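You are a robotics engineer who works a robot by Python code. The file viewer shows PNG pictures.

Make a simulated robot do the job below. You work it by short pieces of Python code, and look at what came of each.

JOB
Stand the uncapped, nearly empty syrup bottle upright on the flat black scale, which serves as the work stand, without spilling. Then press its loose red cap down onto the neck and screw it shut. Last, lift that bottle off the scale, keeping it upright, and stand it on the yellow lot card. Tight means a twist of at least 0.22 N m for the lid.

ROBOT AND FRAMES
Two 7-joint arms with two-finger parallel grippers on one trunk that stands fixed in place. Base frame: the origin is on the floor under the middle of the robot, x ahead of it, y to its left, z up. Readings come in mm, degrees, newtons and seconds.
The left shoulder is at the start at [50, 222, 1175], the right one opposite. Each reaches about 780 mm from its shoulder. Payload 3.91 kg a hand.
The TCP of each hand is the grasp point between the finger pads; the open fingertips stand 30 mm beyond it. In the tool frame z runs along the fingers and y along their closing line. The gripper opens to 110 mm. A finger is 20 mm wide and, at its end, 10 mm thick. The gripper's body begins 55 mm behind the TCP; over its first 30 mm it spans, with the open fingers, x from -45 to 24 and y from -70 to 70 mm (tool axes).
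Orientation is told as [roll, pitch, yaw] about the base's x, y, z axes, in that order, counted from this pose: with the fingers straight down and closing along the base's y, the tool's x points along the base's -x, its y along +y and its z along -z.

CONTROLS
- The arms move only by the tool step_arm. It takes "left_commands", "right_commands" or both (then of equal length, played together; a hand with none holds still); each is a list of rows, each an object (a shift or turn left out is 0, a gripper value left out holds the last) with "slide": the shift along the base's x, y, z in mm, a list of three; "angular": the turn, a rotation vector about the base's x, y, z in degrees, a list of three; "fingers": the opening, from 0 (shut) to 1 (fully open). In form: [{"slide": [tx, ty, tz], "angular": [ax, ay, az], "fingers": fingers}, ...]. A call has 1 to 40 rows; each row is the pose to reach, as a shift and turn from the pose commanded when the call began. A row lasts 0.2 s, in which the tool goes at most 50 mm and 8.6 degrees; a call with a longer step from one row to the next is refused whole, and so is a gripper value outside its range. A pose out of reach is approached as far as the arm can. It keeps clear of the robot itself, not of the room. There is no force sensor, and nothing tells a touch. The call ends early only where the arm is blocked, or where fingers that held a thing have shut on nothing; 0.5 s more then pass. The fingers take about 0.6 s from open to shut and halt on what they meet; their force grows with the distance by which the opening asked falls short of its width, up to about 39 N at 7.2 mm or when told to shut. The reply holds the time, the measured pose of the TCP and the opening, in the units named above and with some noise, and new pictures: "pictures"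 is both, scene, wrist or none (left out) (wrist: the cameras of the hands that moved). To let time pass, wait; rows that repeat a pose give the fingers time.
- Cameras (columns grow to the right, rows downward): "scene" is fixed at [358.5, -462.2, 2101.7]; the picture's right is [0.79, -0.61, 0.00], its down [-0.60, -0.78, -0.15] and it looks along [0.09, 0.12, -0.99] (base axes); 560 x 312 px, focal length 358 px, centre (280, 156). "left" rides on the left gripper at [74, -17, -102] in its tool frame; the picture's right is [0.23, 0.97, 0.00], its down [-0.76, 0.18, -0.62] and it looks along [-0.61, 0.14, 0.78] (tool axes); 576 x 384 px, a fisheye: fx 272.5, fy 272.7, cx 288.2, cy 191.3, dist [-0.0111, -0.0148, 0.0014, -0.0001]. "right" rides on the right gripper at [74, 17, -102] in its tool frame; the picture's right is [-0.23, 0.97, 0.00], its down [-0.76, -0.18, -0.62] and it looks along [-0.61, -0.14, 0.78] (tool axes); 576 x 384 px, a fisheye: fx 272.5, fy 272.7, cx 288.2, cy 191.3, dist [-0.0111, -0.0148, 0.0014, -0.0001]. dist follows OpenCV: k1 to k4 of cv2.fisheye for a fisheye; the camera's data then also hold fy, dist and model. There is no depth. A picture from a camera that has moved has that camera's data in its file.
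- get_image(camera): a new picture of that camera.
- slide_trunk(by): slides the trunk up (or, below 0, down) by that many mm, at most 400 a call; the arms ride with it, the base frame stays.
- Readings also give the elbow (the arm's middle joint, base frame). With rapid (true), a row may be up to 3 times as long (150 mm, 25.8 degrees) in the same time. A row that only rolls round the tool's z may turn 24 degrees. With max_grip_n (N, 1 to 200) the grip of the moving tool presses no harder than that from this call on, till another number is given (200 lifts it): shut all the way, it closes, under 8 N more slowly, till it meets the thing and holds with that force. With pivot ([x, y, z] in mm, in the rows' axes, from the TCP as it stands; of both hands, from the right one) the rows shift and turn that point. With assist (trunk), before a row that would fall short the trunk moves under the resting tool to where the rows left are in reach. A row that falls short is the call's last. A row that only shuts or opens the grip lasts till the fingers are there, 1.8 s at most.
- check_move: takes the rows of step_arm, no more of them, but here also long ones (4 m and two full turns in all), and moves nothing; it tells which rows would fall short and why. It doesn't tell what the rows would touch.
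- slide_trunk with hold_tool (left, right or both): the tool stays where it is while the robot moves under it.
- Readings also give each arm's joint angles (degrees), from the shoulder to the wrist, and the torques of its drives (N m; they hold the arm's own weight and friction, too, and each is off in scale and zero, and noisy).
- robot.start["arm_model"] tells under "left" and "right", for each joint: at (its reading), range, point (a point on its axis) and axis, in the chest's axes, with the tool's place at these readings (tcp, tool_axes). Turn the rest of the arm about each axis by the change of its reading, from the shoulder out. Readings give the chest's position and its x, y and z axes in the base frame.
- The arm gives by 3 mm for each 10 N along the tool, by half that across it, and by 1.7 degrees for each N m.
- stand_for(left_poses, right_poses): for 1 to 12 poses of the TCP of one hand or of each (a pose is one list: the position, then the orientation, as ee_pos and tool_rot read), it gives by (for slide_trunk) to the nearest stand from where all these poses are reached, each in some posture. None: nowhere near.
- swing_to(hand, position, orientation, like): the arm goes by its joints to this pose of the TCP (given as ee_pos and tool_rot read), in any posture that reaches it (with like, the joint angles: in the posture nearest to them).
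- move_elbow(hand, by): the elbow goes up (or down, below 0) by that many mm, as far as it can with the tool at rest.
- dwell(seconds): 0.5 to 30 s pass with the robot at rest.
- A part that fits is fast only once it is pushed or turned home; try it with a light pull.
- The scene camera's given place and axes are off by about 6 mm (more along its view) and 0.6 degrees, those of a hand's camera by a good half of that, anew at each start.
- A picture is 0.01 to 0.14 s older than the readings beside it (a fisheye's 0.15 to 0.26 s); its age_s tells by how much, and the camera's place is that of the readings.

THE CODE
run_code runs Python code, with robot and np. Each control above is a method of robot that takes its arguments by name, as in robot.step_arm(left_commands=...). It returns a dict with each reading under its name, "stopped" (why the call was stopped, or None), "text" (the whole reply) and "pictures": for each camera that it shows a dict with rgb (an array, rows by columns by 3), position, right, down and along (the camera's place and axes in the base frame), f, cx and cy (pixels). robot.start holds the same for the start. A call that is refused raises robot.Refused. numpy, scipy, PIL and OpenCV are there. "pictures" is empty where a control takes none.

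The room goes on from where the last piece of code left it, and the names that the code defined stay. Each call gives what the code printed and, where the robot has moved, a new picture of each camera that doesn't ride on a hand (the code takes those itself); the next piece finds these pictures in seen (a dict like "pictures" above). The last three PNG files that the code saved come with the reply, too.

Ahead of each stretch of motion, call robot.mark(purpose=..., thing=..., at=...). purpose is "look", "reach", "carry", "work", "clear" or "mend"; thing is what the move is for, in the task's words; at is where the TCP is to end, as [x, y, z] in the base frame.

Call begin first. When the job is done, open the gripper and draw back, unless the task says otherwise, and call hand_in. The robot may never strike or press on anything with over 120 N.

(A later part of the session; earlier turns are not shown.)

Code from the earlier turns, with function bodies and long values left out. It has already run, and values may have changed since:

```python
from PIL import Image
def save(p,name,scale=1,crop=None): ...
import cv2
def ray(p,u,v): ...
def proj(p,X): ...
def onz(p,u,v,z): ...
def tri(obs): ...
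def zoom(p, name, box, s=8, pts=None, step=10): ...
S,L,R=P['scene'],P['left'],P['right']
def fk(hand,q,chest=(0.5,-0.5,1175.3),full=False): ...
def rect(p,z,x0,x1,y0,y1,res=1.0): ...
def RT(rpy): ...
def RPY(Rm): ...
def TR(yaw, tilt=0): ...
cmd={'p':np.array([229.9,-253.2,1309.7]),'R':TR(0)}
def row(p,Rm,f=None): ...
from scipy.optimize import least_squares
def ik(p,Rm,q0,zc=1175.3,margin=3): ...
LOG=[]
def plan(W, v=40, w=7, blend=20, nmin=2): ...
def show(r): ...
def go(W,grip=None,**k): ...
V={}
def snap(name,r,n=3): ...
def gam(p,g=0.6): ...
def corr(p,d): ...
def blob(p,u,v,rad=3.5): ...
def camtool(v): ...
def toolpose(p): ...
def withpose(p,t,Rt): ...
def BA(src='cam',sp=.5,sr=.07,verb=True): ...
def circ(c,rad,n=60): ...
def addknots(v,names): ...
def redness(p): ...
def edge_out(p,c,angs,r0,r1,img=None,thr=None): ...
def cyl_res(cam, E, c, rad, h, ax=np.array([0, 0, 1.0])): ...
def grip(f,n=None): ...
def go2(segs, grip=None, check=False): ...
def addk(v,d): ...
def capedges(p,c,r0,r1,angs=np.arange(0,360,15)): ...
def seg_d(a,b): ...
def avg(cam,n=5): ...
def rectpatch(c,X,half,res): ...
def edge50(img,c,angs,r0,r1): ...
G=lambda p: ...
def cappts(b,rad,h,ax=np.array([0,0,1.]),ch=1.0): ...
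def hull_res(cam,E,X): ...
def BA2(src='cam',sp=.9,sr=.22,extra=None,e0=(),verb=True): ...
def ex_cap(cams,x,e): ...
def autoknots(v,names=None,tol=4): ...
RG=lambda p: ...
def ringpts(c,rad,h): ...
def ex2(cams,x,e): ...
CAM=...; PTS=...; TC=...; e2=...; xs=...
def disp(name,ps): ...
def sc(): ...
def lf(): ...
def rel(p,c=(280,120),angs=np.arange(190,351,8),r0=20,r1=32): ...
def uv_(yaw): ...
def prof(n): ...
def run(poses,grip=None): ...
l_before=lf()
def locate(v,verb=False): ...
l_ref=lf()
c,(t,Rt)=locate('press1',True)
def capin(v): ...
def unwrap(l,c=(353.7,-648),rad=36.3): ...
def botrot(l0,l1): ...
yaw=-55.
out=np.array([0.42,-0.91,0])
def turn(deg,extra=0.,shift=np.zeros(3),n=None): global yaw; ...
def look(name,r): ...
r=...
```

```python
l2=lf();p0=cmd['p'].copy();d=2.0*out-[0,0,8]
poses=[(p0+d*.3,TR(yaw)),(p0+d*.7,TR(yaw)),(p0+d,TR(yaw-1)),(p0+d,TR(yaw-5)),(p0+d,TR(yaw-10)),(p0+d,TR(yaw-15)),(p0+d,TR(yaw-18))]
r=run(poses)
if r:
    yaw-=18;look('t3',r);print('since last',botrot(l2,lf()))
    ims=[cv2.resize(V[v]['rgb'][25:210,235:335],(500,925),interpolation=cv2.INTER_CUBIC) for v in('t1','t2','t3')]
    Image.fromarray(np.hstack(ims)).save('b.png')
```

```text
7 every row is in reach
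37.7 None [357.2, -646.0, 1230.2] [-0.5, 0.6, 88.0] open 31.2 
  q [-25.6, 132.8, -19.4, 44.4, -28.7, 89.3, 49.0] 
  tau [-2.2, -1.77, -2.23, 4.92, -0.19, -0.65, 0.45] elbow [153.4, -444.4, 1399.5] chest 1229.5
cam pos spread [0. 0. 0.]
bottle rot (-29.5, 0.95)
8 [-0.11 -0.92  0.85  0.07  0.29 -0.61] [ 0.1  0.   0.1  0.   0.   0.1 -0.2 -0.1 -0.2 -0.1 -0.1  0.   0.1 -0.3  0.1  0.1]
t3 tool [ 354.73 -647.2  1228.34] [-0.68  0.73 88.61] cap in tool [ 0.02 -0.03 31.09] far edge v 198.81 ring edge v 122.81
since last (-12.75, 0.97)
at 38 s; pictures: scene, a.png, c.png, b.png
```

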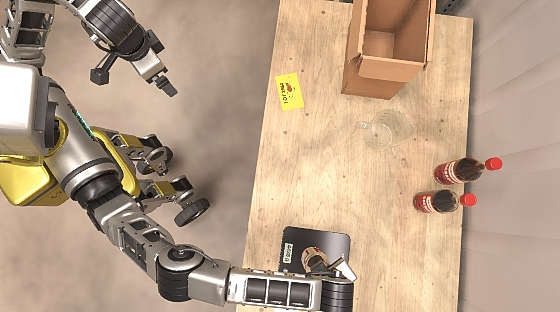

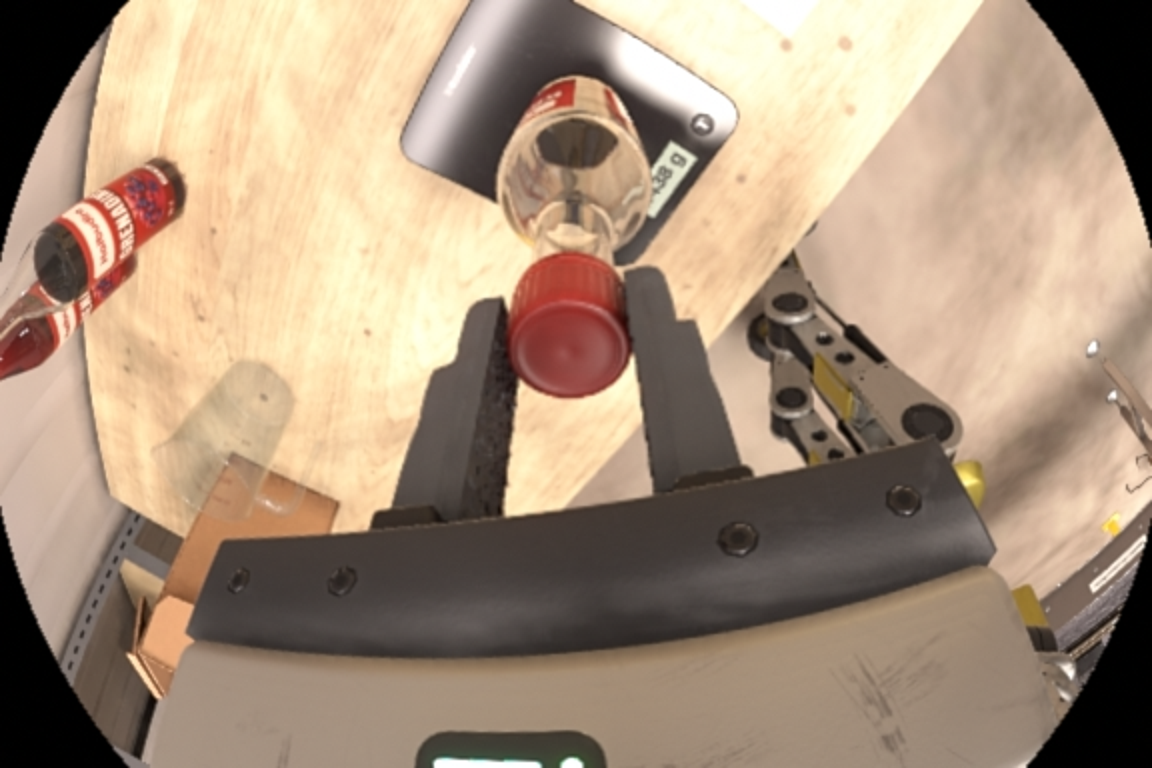

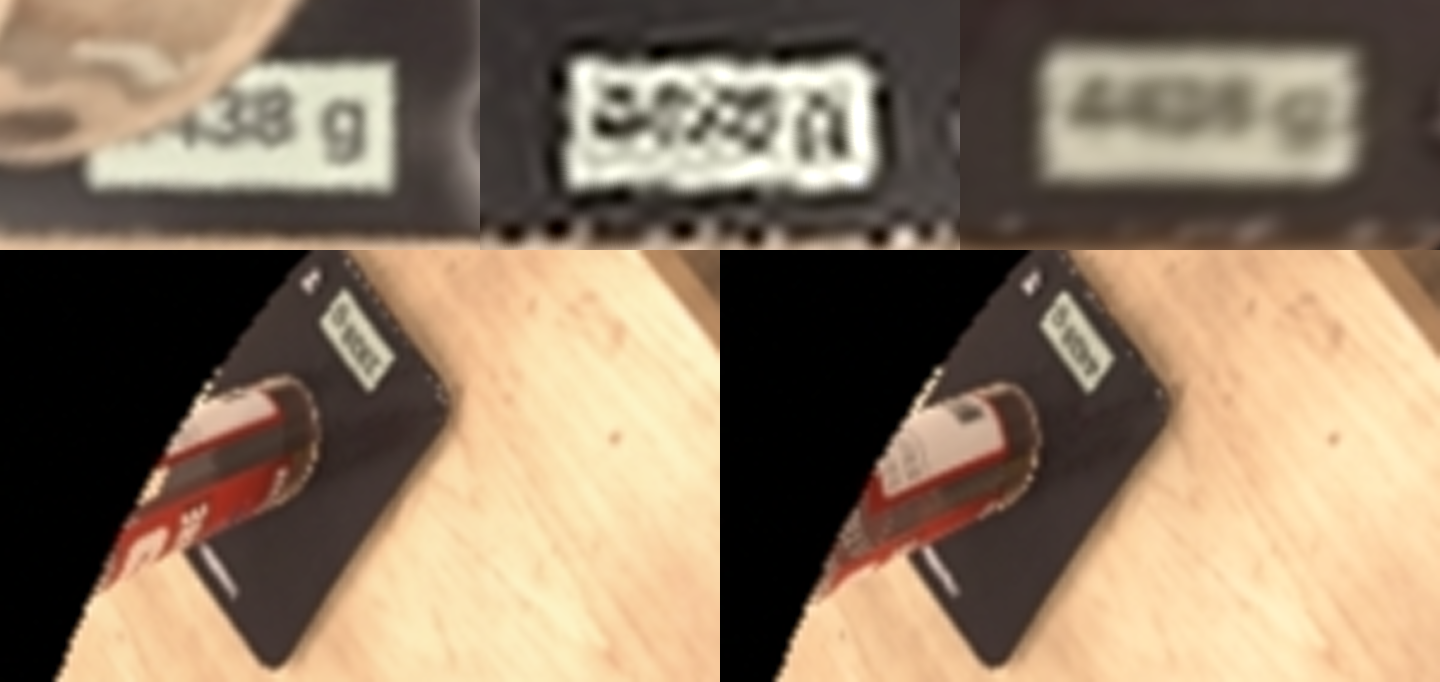

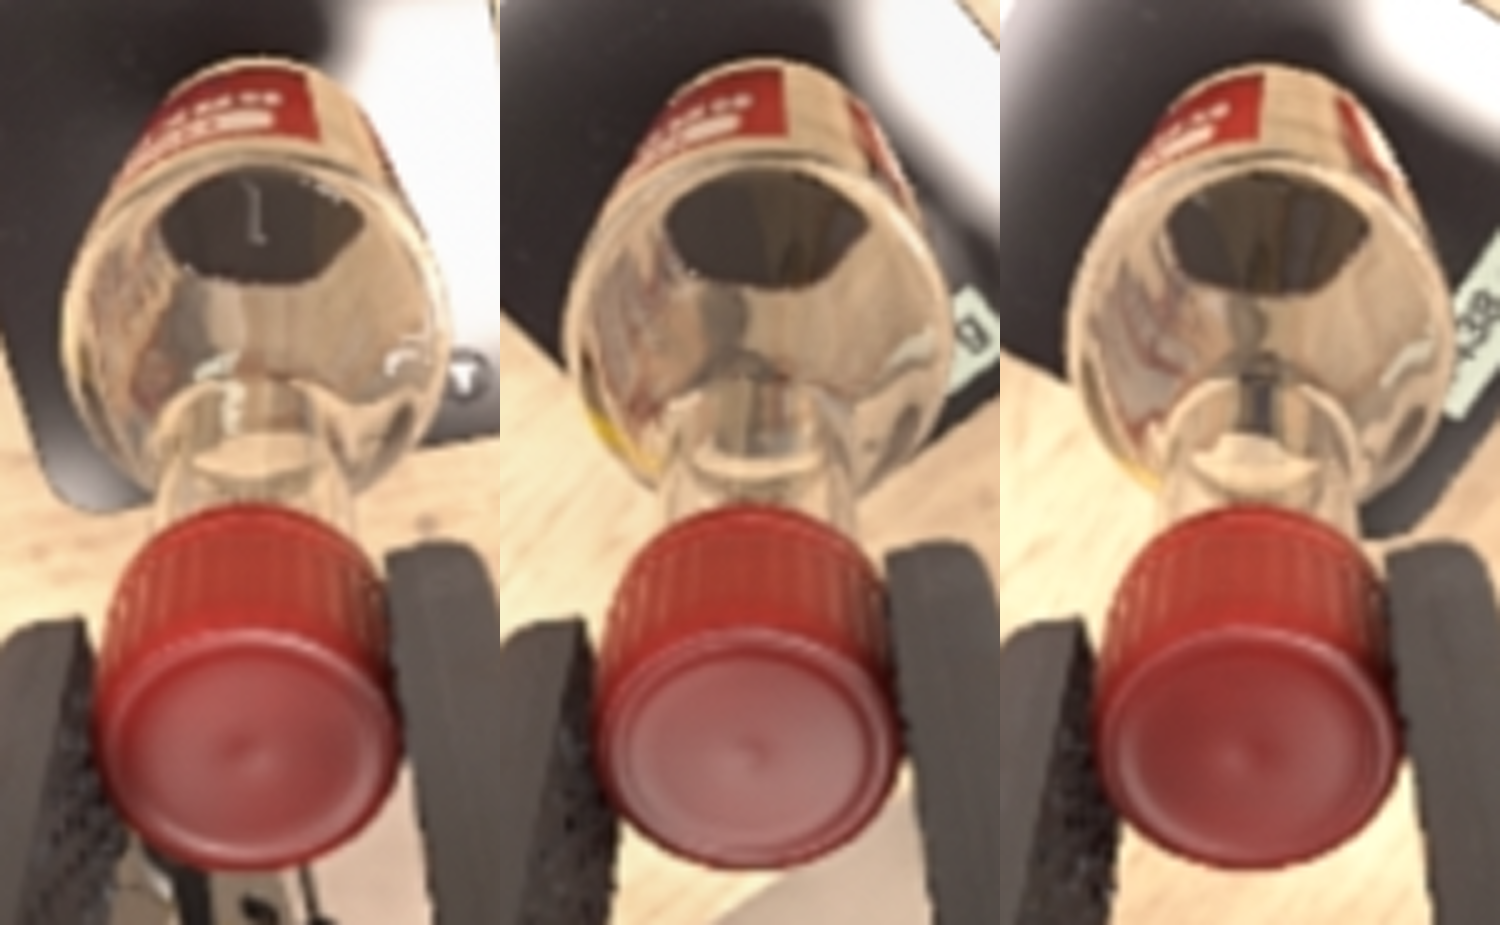

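```python
def basefit(v):
    c=locate(v)[0];img=V[v]['rgb'][...,0].astype(float)
    E=edge50(img,(286,62),np.arange(205,300,5),21,31)
    s=least_squares(lambda x:hull_res(c,E,cappts(np.r_[x,xs[19]+6],36.5,150,ch=.01)),[353,-648],loss='soft_l1',f_scale=.3);return s.x,s.fun.std()
for v in('rel1','pre3','press1','t1','t2','t3'):print(v,basefit(v))
card=np.mean([PTS['T_c%d'%i] for i in range(4)],0);print('card',card,[PTS['T_c%d'%i] for i in range(4)])
o,d=ray(CAM['left'],39.5,53);k=((np.array([327,-430.2])-o[:2])@d[:2])/(d[:2]@d[:2]);print('neck ends at height',(o+k*d)[2]-xs[18])
print('box corner',onz(CAM['scene'],341,93,xs[18]),'flap',onz(CAM['scene'],348,62,1150),'jug handle',onz(CAM['scene'],355,125,1020))
print(cmd['p'],yaw)
```

```text
rel1 (array([ 353.66, -648.18]), np.float64(0.15094015190542004))
pre3 (array([ 353.64, -647.91]), np.float64(0.1663948359184083))
press1 (array([ 353.15, -648.09]), np.float64(0.14873020234034937))
t1 (array([ 352.61, -648.65]), np.float64(0.795611952458893))
t2 (array([ 354.49, -648.78]), np.float64(0.7309144376680246))
t3 (array([ 356.12, -648.49]), np.float64(0.6014765892367399))
card [ 641.89 -161.75  897.38] [array([ 580.35, -203.05,  897.38]), array([633.95, -88.12, 897.38]), array([ 703.79, -119.77,  897.38]), array([ 649.48, -236.06,  897.38])]
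neck ends at height 220.9276795772215
box corner [ 780.62 -276.91  897.38] flap [ 765.17 -258.46 1150.  ] jug handle [ 708.01 -401.83 1020.  ]
[ 356.22 -651.91 1208.39] -273.0
at 38 s; pictures: none, as the robot has not moved
```

```python
pN=np.array([355.4,-647.5,1230.]);p0=cmd['p'].copy();R0=TR(87)
Gp=np.array([355.4,-647.5,1174.]);Rg=TR(128,-50);pg=Gp-12*Rg[:,2]
Rf=TR(210,-50);Gf=np.array([642.3,-161,1174-18.4]);pf=Gf-12*Rf[:,2]
print(robot.check_move(right_commands=[row(pN,R0),row(pg,Rg),row(pg+[0,0,35],Rg),row((pg+pf)/2+[0,0,45],TR(169,-50)),row(pf+[0,0,45],Rf),row(pf,Rf)])['text'])
robot.mark(purpose='clear',thing='tightened red cap',at=pN.round().tolist())
r=run([(p0+(pN-p0)*s,R0,0.0) for s in(.25,.65,.92,1)]+[(pN,R0,0.5)])
if r and not r['stopped']:
    robot.mark(purpose='reach',thing='neck of the capped syrup bottle',at=pg.round().tolist())
    poses=[]
    for s in prof(10):
        Rm=TR(87+41*s,-50*s);g=(pN-[0,0,12])*(1-s)+Gp*s;poses.append((g-12*Rm[:,2],Rm,0.5))
    r=run(poses)
    if r:
        p=snap('pre4',r,5);print(toolpose(p)[0]);save(p,'a.png',2)
```

```text
every row is in reach
5 every row is in reach
39.0 None [354.6, -648.3, 1230.4] [-0.1, 0.1, 86.9] open 55.3 
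  q [-24.6, 133.2, -20.1, 45.0, -28.7, 90.0, 50.1] 
  tau [6.79, 12.06, 2.66, -4.84, 0.09, 0.0, -0.02] elbow [148.2, -445.9, 1403.1] chest 1228.9
10 every row is in reach
41.5 None [349.1, -638.7, 1180.0] [-0.2, 50.2, 128.1] open 55.3 
  q [18.0, 132.6, -42.5, 108.5, -110.5, 35.1, 78.7] 
  tau [3.03, 11.39, 5.58, -3.0, -0.48, -0.11, 0.04] elbow [3.0, -450.0, 1418.2] chest 1229.8
cam pos spread [0. 0. 0.]
[ 348.39 -640.79 1180.01]
at 41 s; pictures: scene, a.png
```

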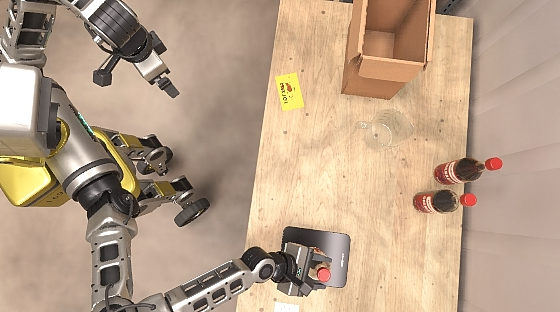

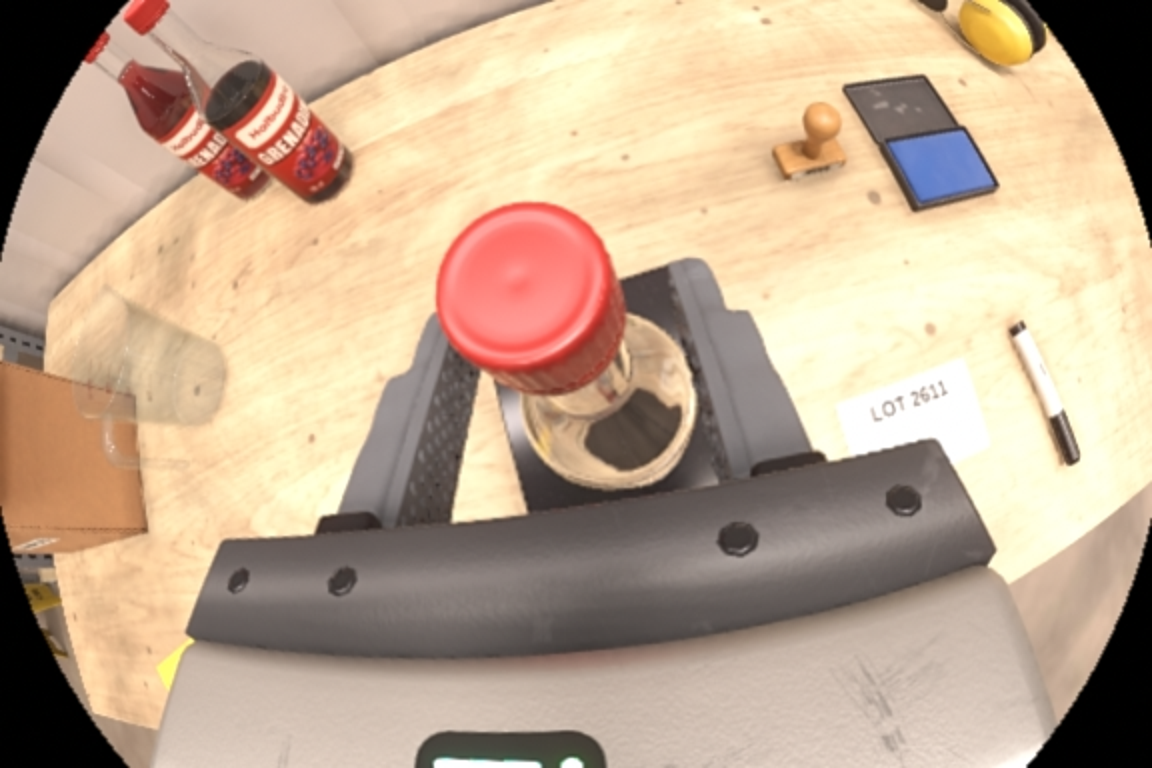

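```python
def capfit4(v):
    c,(t,Rt)=locate(v);upv=Rt.T@[0,0,1.];p=V[v]
    E=edge50(redness(p),(265.5,148),np.arange(0,360,8),38,56)
    s=least_squares(lambda x:hull_res(TC,E,cappts(x[:3]-upv*4,e2[2],e2[3]+4,upv))-e2[4],[18,0,-3.],loss='soft_l1',f_scale=.3)
    k=s.x[0]/upv[0];print(v,'cap base in tool',s.x,'res',np.median(np.abs(s.fun)),'axis crosses pad centre at',s.x-k*upv,'below cap',k,'world',t+Rt@s.x,'tool',t,RPY(Rt))
    return E
E=capfit4('pre4');zoom(V['pre4'],'b.png',(200,90,380,260),5,pts=E)
```

```text
pre4 cap base in tool [19.97 -0.57 -2.91] res 0.3353182897132671 axis crosses pad centre at [ 0.   -0.5  13.95] below cap 26.13245572522699 world [ 354.94 -648.59 1195.52] tool [ 347.99 -640.49 1178.38] [ -0.23  49.83 127.69]
at 41 s; pictures: b.png
```

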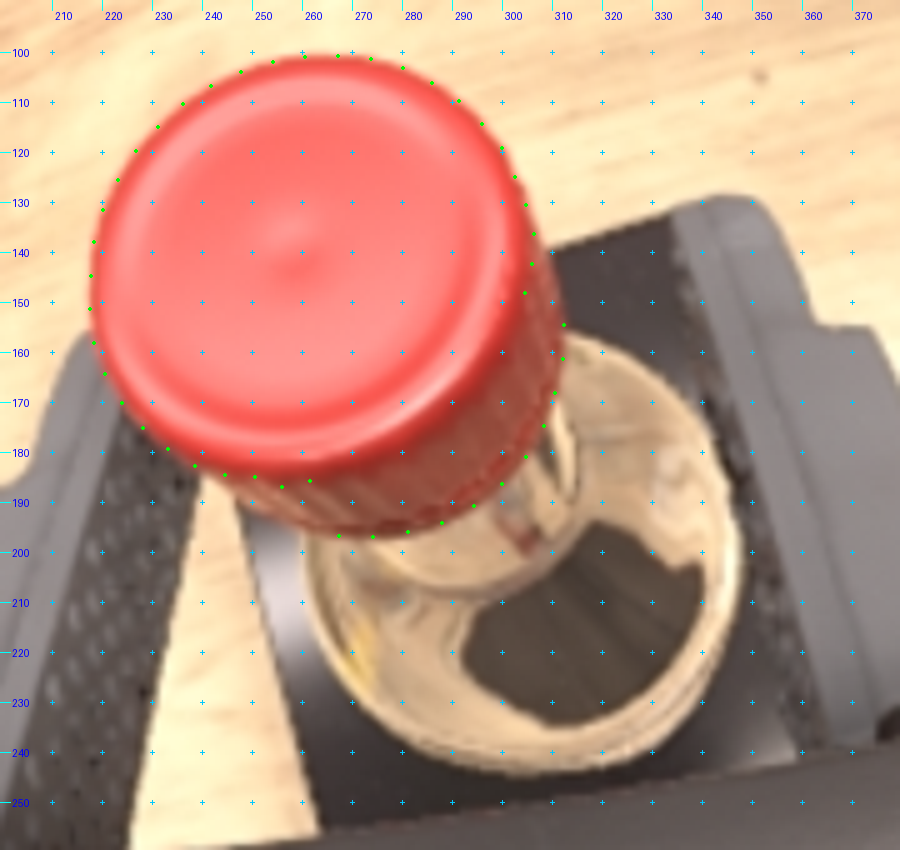

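```python
r=grip(0.0)
p=snap('held4',r,3);capfit4('held4')
if 25<r['right_opening']<30:
    robot.mark(purpose='carry',thing='capped syrup bottle onto the yellow lot card',at=pf.round().tolist())
    pf=Gf-12*Rf[:,2]-1.5*uv_(30)
    r=go2([([(pg+[0,0,45],Rg),(pf+[0,0,55],Rf),(pf+[0,0,14],Rf)],dict(v=30,w=5,blend=20))])
    if r:
        p=snap('hover5',r,5);print(toolpose(p)[0]);save(p,'a.png',2);capfit4('hover5')
        l=lf();save(l,'b.png',2)
```

```text
42.3 None [349.6, -639.2, 1180.4] [-0.4, 50.1, 127.5] open 27.0 
  q [17.9, 132.6, -42.3, 108.2, -110.0, 35.3, 78.7] 
  tau [3.7, 11.8, 5.05, -3.72, -0.45, 0.08, -0.09] elbow [3.0, -450.0, 1418.2] chest 1229.7
cam pos spread [0. 0. 0.]
held4 cap base in tool [19.91 -0.34 -2.11] res 0.37957055132416023 axis crosses pad centre at [ 0.   -0.23 14.55] below cap 25.956877451639635 world [ 355.45 -649.53 1195.9 ] tool [ 348.4  -640.88 1179.28] [ -0.4   50.07 127.52]
24 every row is in reach
48.2 None [632.3, -165.2, 1179.4] [-0.1, 49.7, -150.3] open 27.0 
  q [-54.7, 144.8, 47.6, 84.1, -66.2, 25.8, 9.4] 
  tau [17.02, 1.93, 9.44, -4.52, -0.14, -2.14, 0.03] elbow [267.6, -382.0, 1363.7] chest 1229.1
cam pos spread [0. 0. 0.]
[ 631.37 -166.57 1178.02]
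hover5 cap base in tool [20.05 -0.34 -2.39] res 0.32188390113322946 axis crosses pad centre at [ 0.   -0.28 14.59] below cap 26.273093414830697 world [ 641.07 -160.75 1194.83] tool [ 631.57 -166.56 1177.99] [  -0.2    49.74 -150.26]
at 48 s; pictures: scene, a.png, b.png
```

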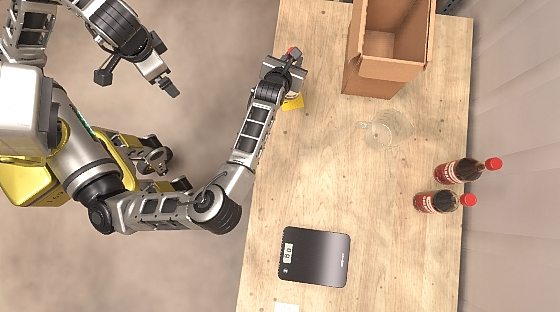

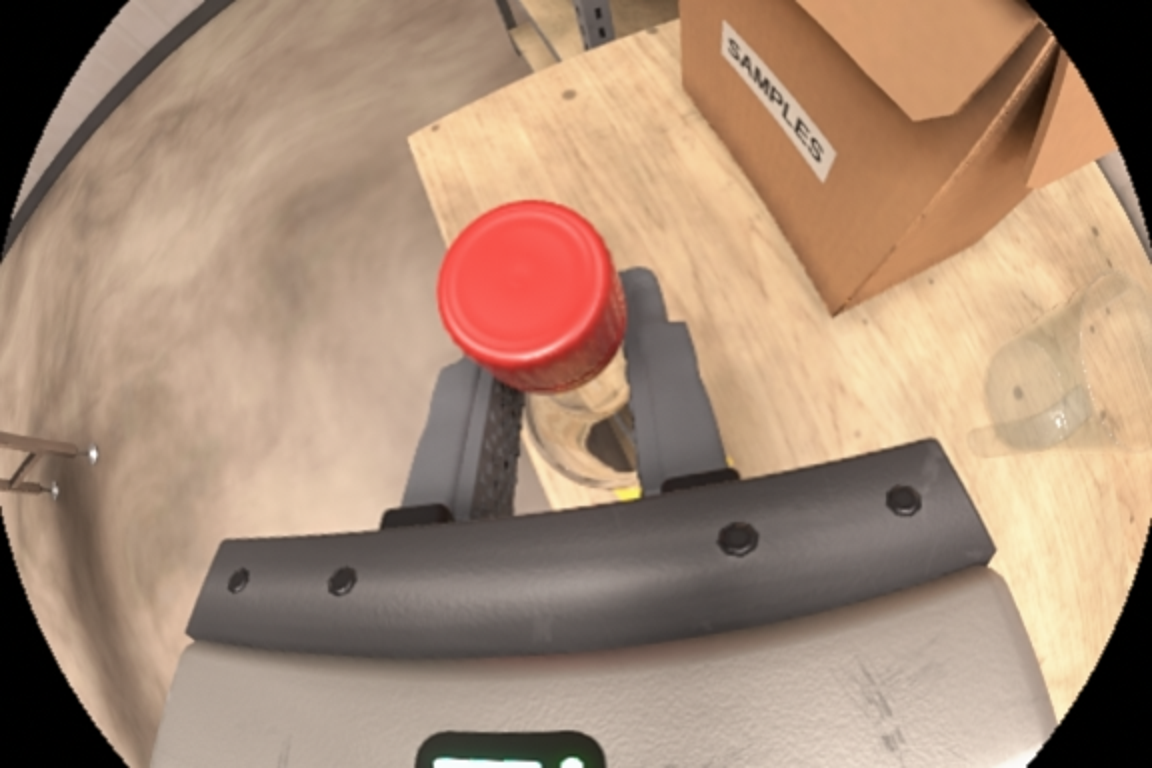

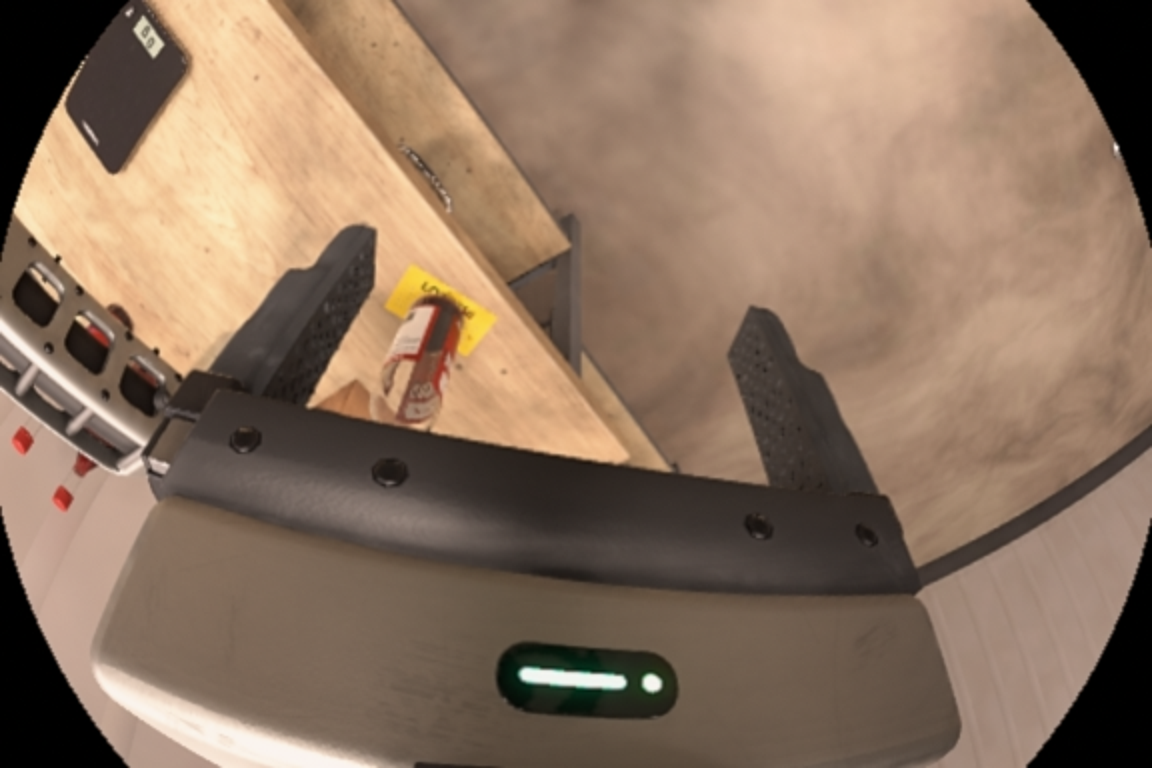

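```python
p0=cmd['p'].copy();d=np.array([0.4,-0.5,-19.])
r=run([(p0+d*s,Rf) for s in(.15,.42,.68,.86,.96,1)])
if r:
    p=snap('set5',r,3);print(toolpose(p)[0]);capfit4('set5')
    l=lf();zoom(l,'b.png',(170,120,270,225),9,pts=proj(l,np.r_[circ(card,35),[PTS['T_c%d'%i] for i in range(4)],circ(card+[0,0,150],36.5)]))
```

```text
6 every row is in reach
49.6 None [632.4, -167.6, 1165.3] [-0.2, 50.3, -150.2] open 27.0 
  q [-55.6, 144.9, 46.2, 84.7, -67.2, 22.9, 10.3] 
  tau [10.55, 3.73, 4.43, -1.84, 0.04, -0.18, 0.07] elbow [267.8, -382.0, 1361.8] chest 1229.7
cam pos spread [0. 0. 0.]
[ 632.08 -168.83 1164.63]
set5 cap base in tool [19.97 -0.42 -2.28] res 0.298681556892983 axis crosses pad centre at [ 0.   -0.39 14.3 ] below cap 25.95875456712659 world [ 641.4  -162.95 1181.42] tool [ 632.06 -168.78 1164.59] [  -0.08   50.3  -150.14]
at 50 s; pictures: scene, b.png
```

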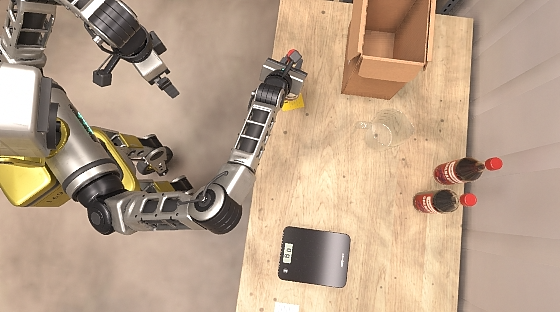

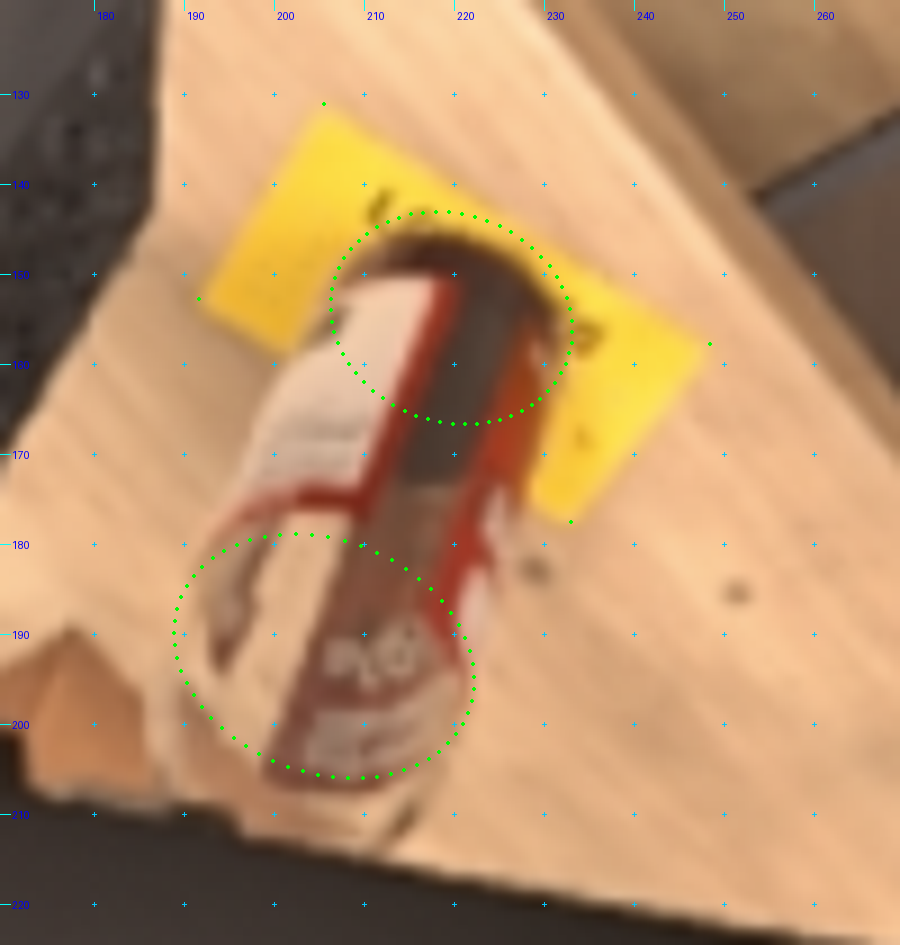

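```python
p0=cmd['p']+[0,0,4];pe=p0-95*uv_(30)+[0,0,55]
robot.mark(purpose='clear',thing='capped syrup bottle on the yellow lot card',at=pe.round().tolist())
poses=[(p0-[0,0,2],Rf,0.45),(p0,Rf,0.65),(p0+[0,0,1],Rf,0.8)]+[(p0+(pe-p0)*s+[0,0,1],Rf,1.0) for s in prof(6)]
r=run(poses)
if r:
    p=snap('end',r,3);save(p,'a.png',2)
    l=lf();zoom(l,'b.png',(170,120,270,225),8)
    s_=sc();Image.fromarray(cv2.resize(np.vstack([S['rgb'][:,220:520],s_['rgb'][:,220:520]]).reshape(2,312,300,3).transpose(1,0,2,3).reshape(312,600,3),(1500,780),interpolation=cv2.INTER_CUBIC)).save('c.png')
```

```text
9 every row is in reach
52.4 None [551.1, -215.4, 1217.4] [0.0, 50.1, -150.2] open 110.0 
  q [-38.3, 129.2, 42.2, 103.3, -72.1, 31.2, 13.6] 
  tau [9.58, 5.16, 6.36, -2.29, -0.14, -0.91, 0.04] elbow [186.0, -445.4, 1375.6] chest 1229.8
cam pos spread [0. 0. 0.]
at 52 s; pictures: scene, a.png, b.png, c.png
```

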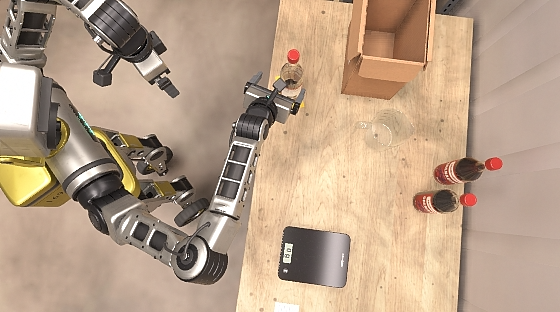

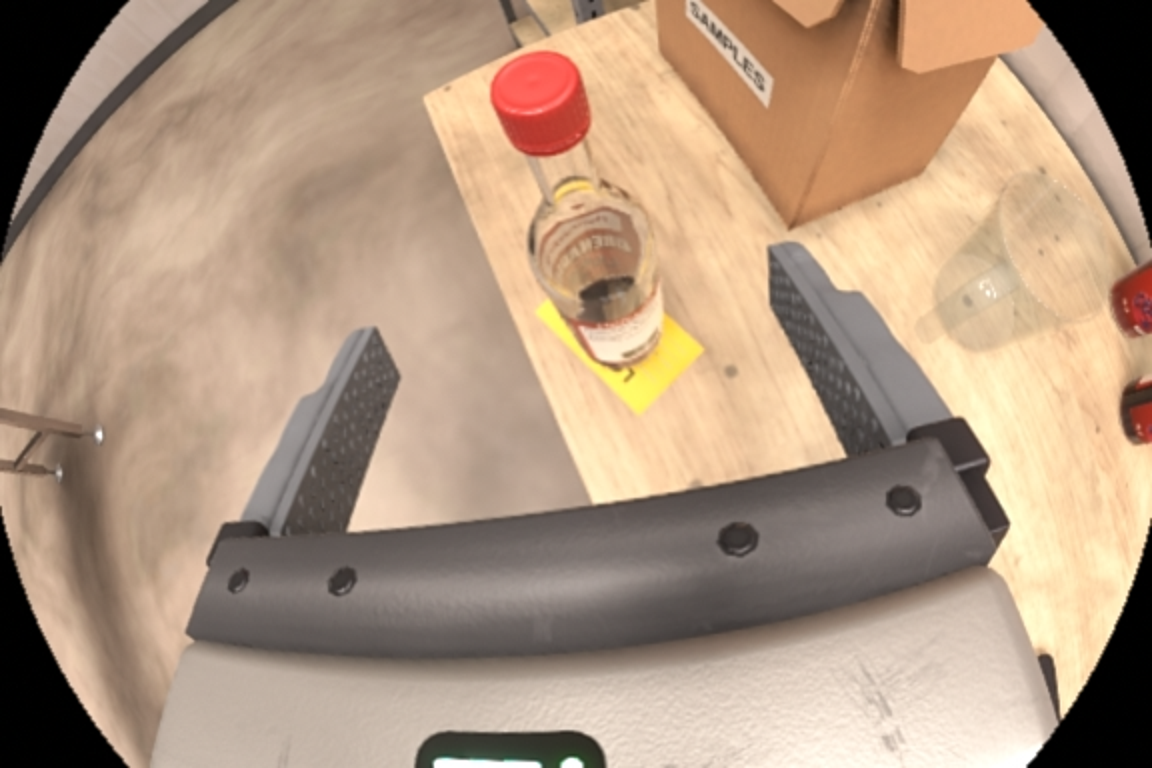

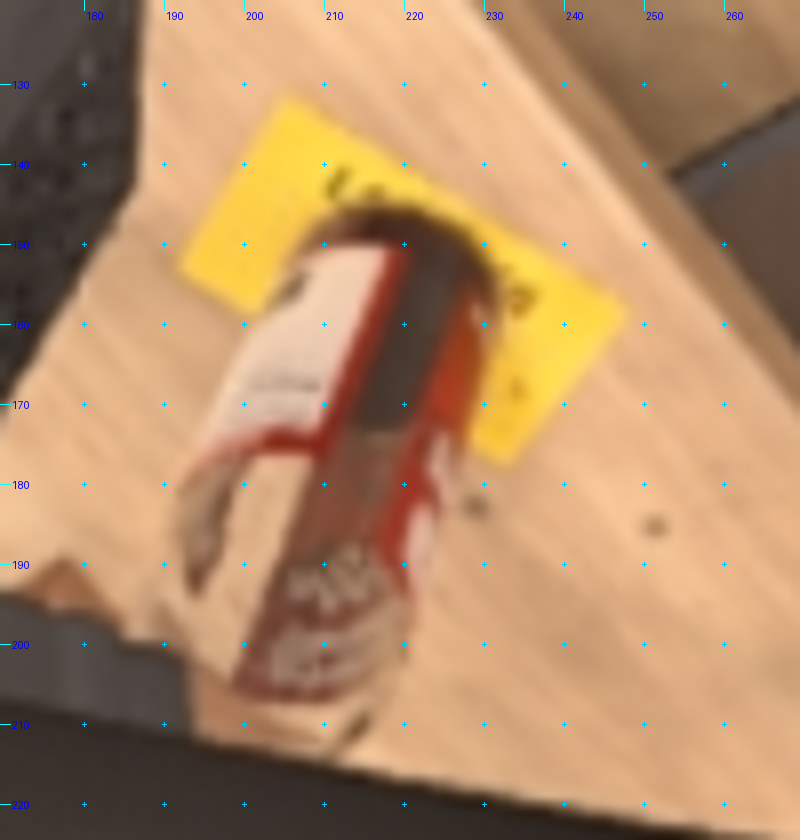

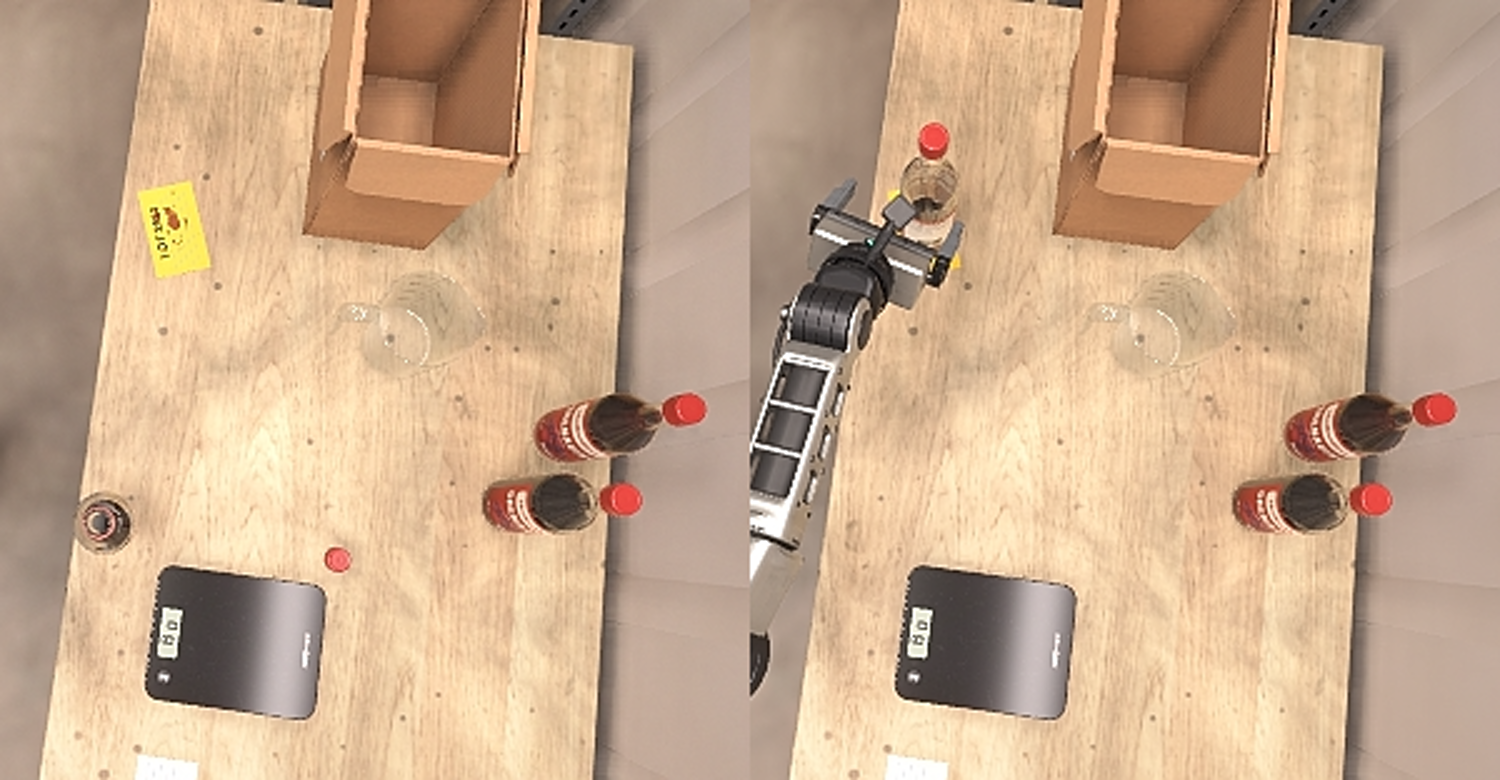

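Request:
hand_in()

```text
Handed in.
```

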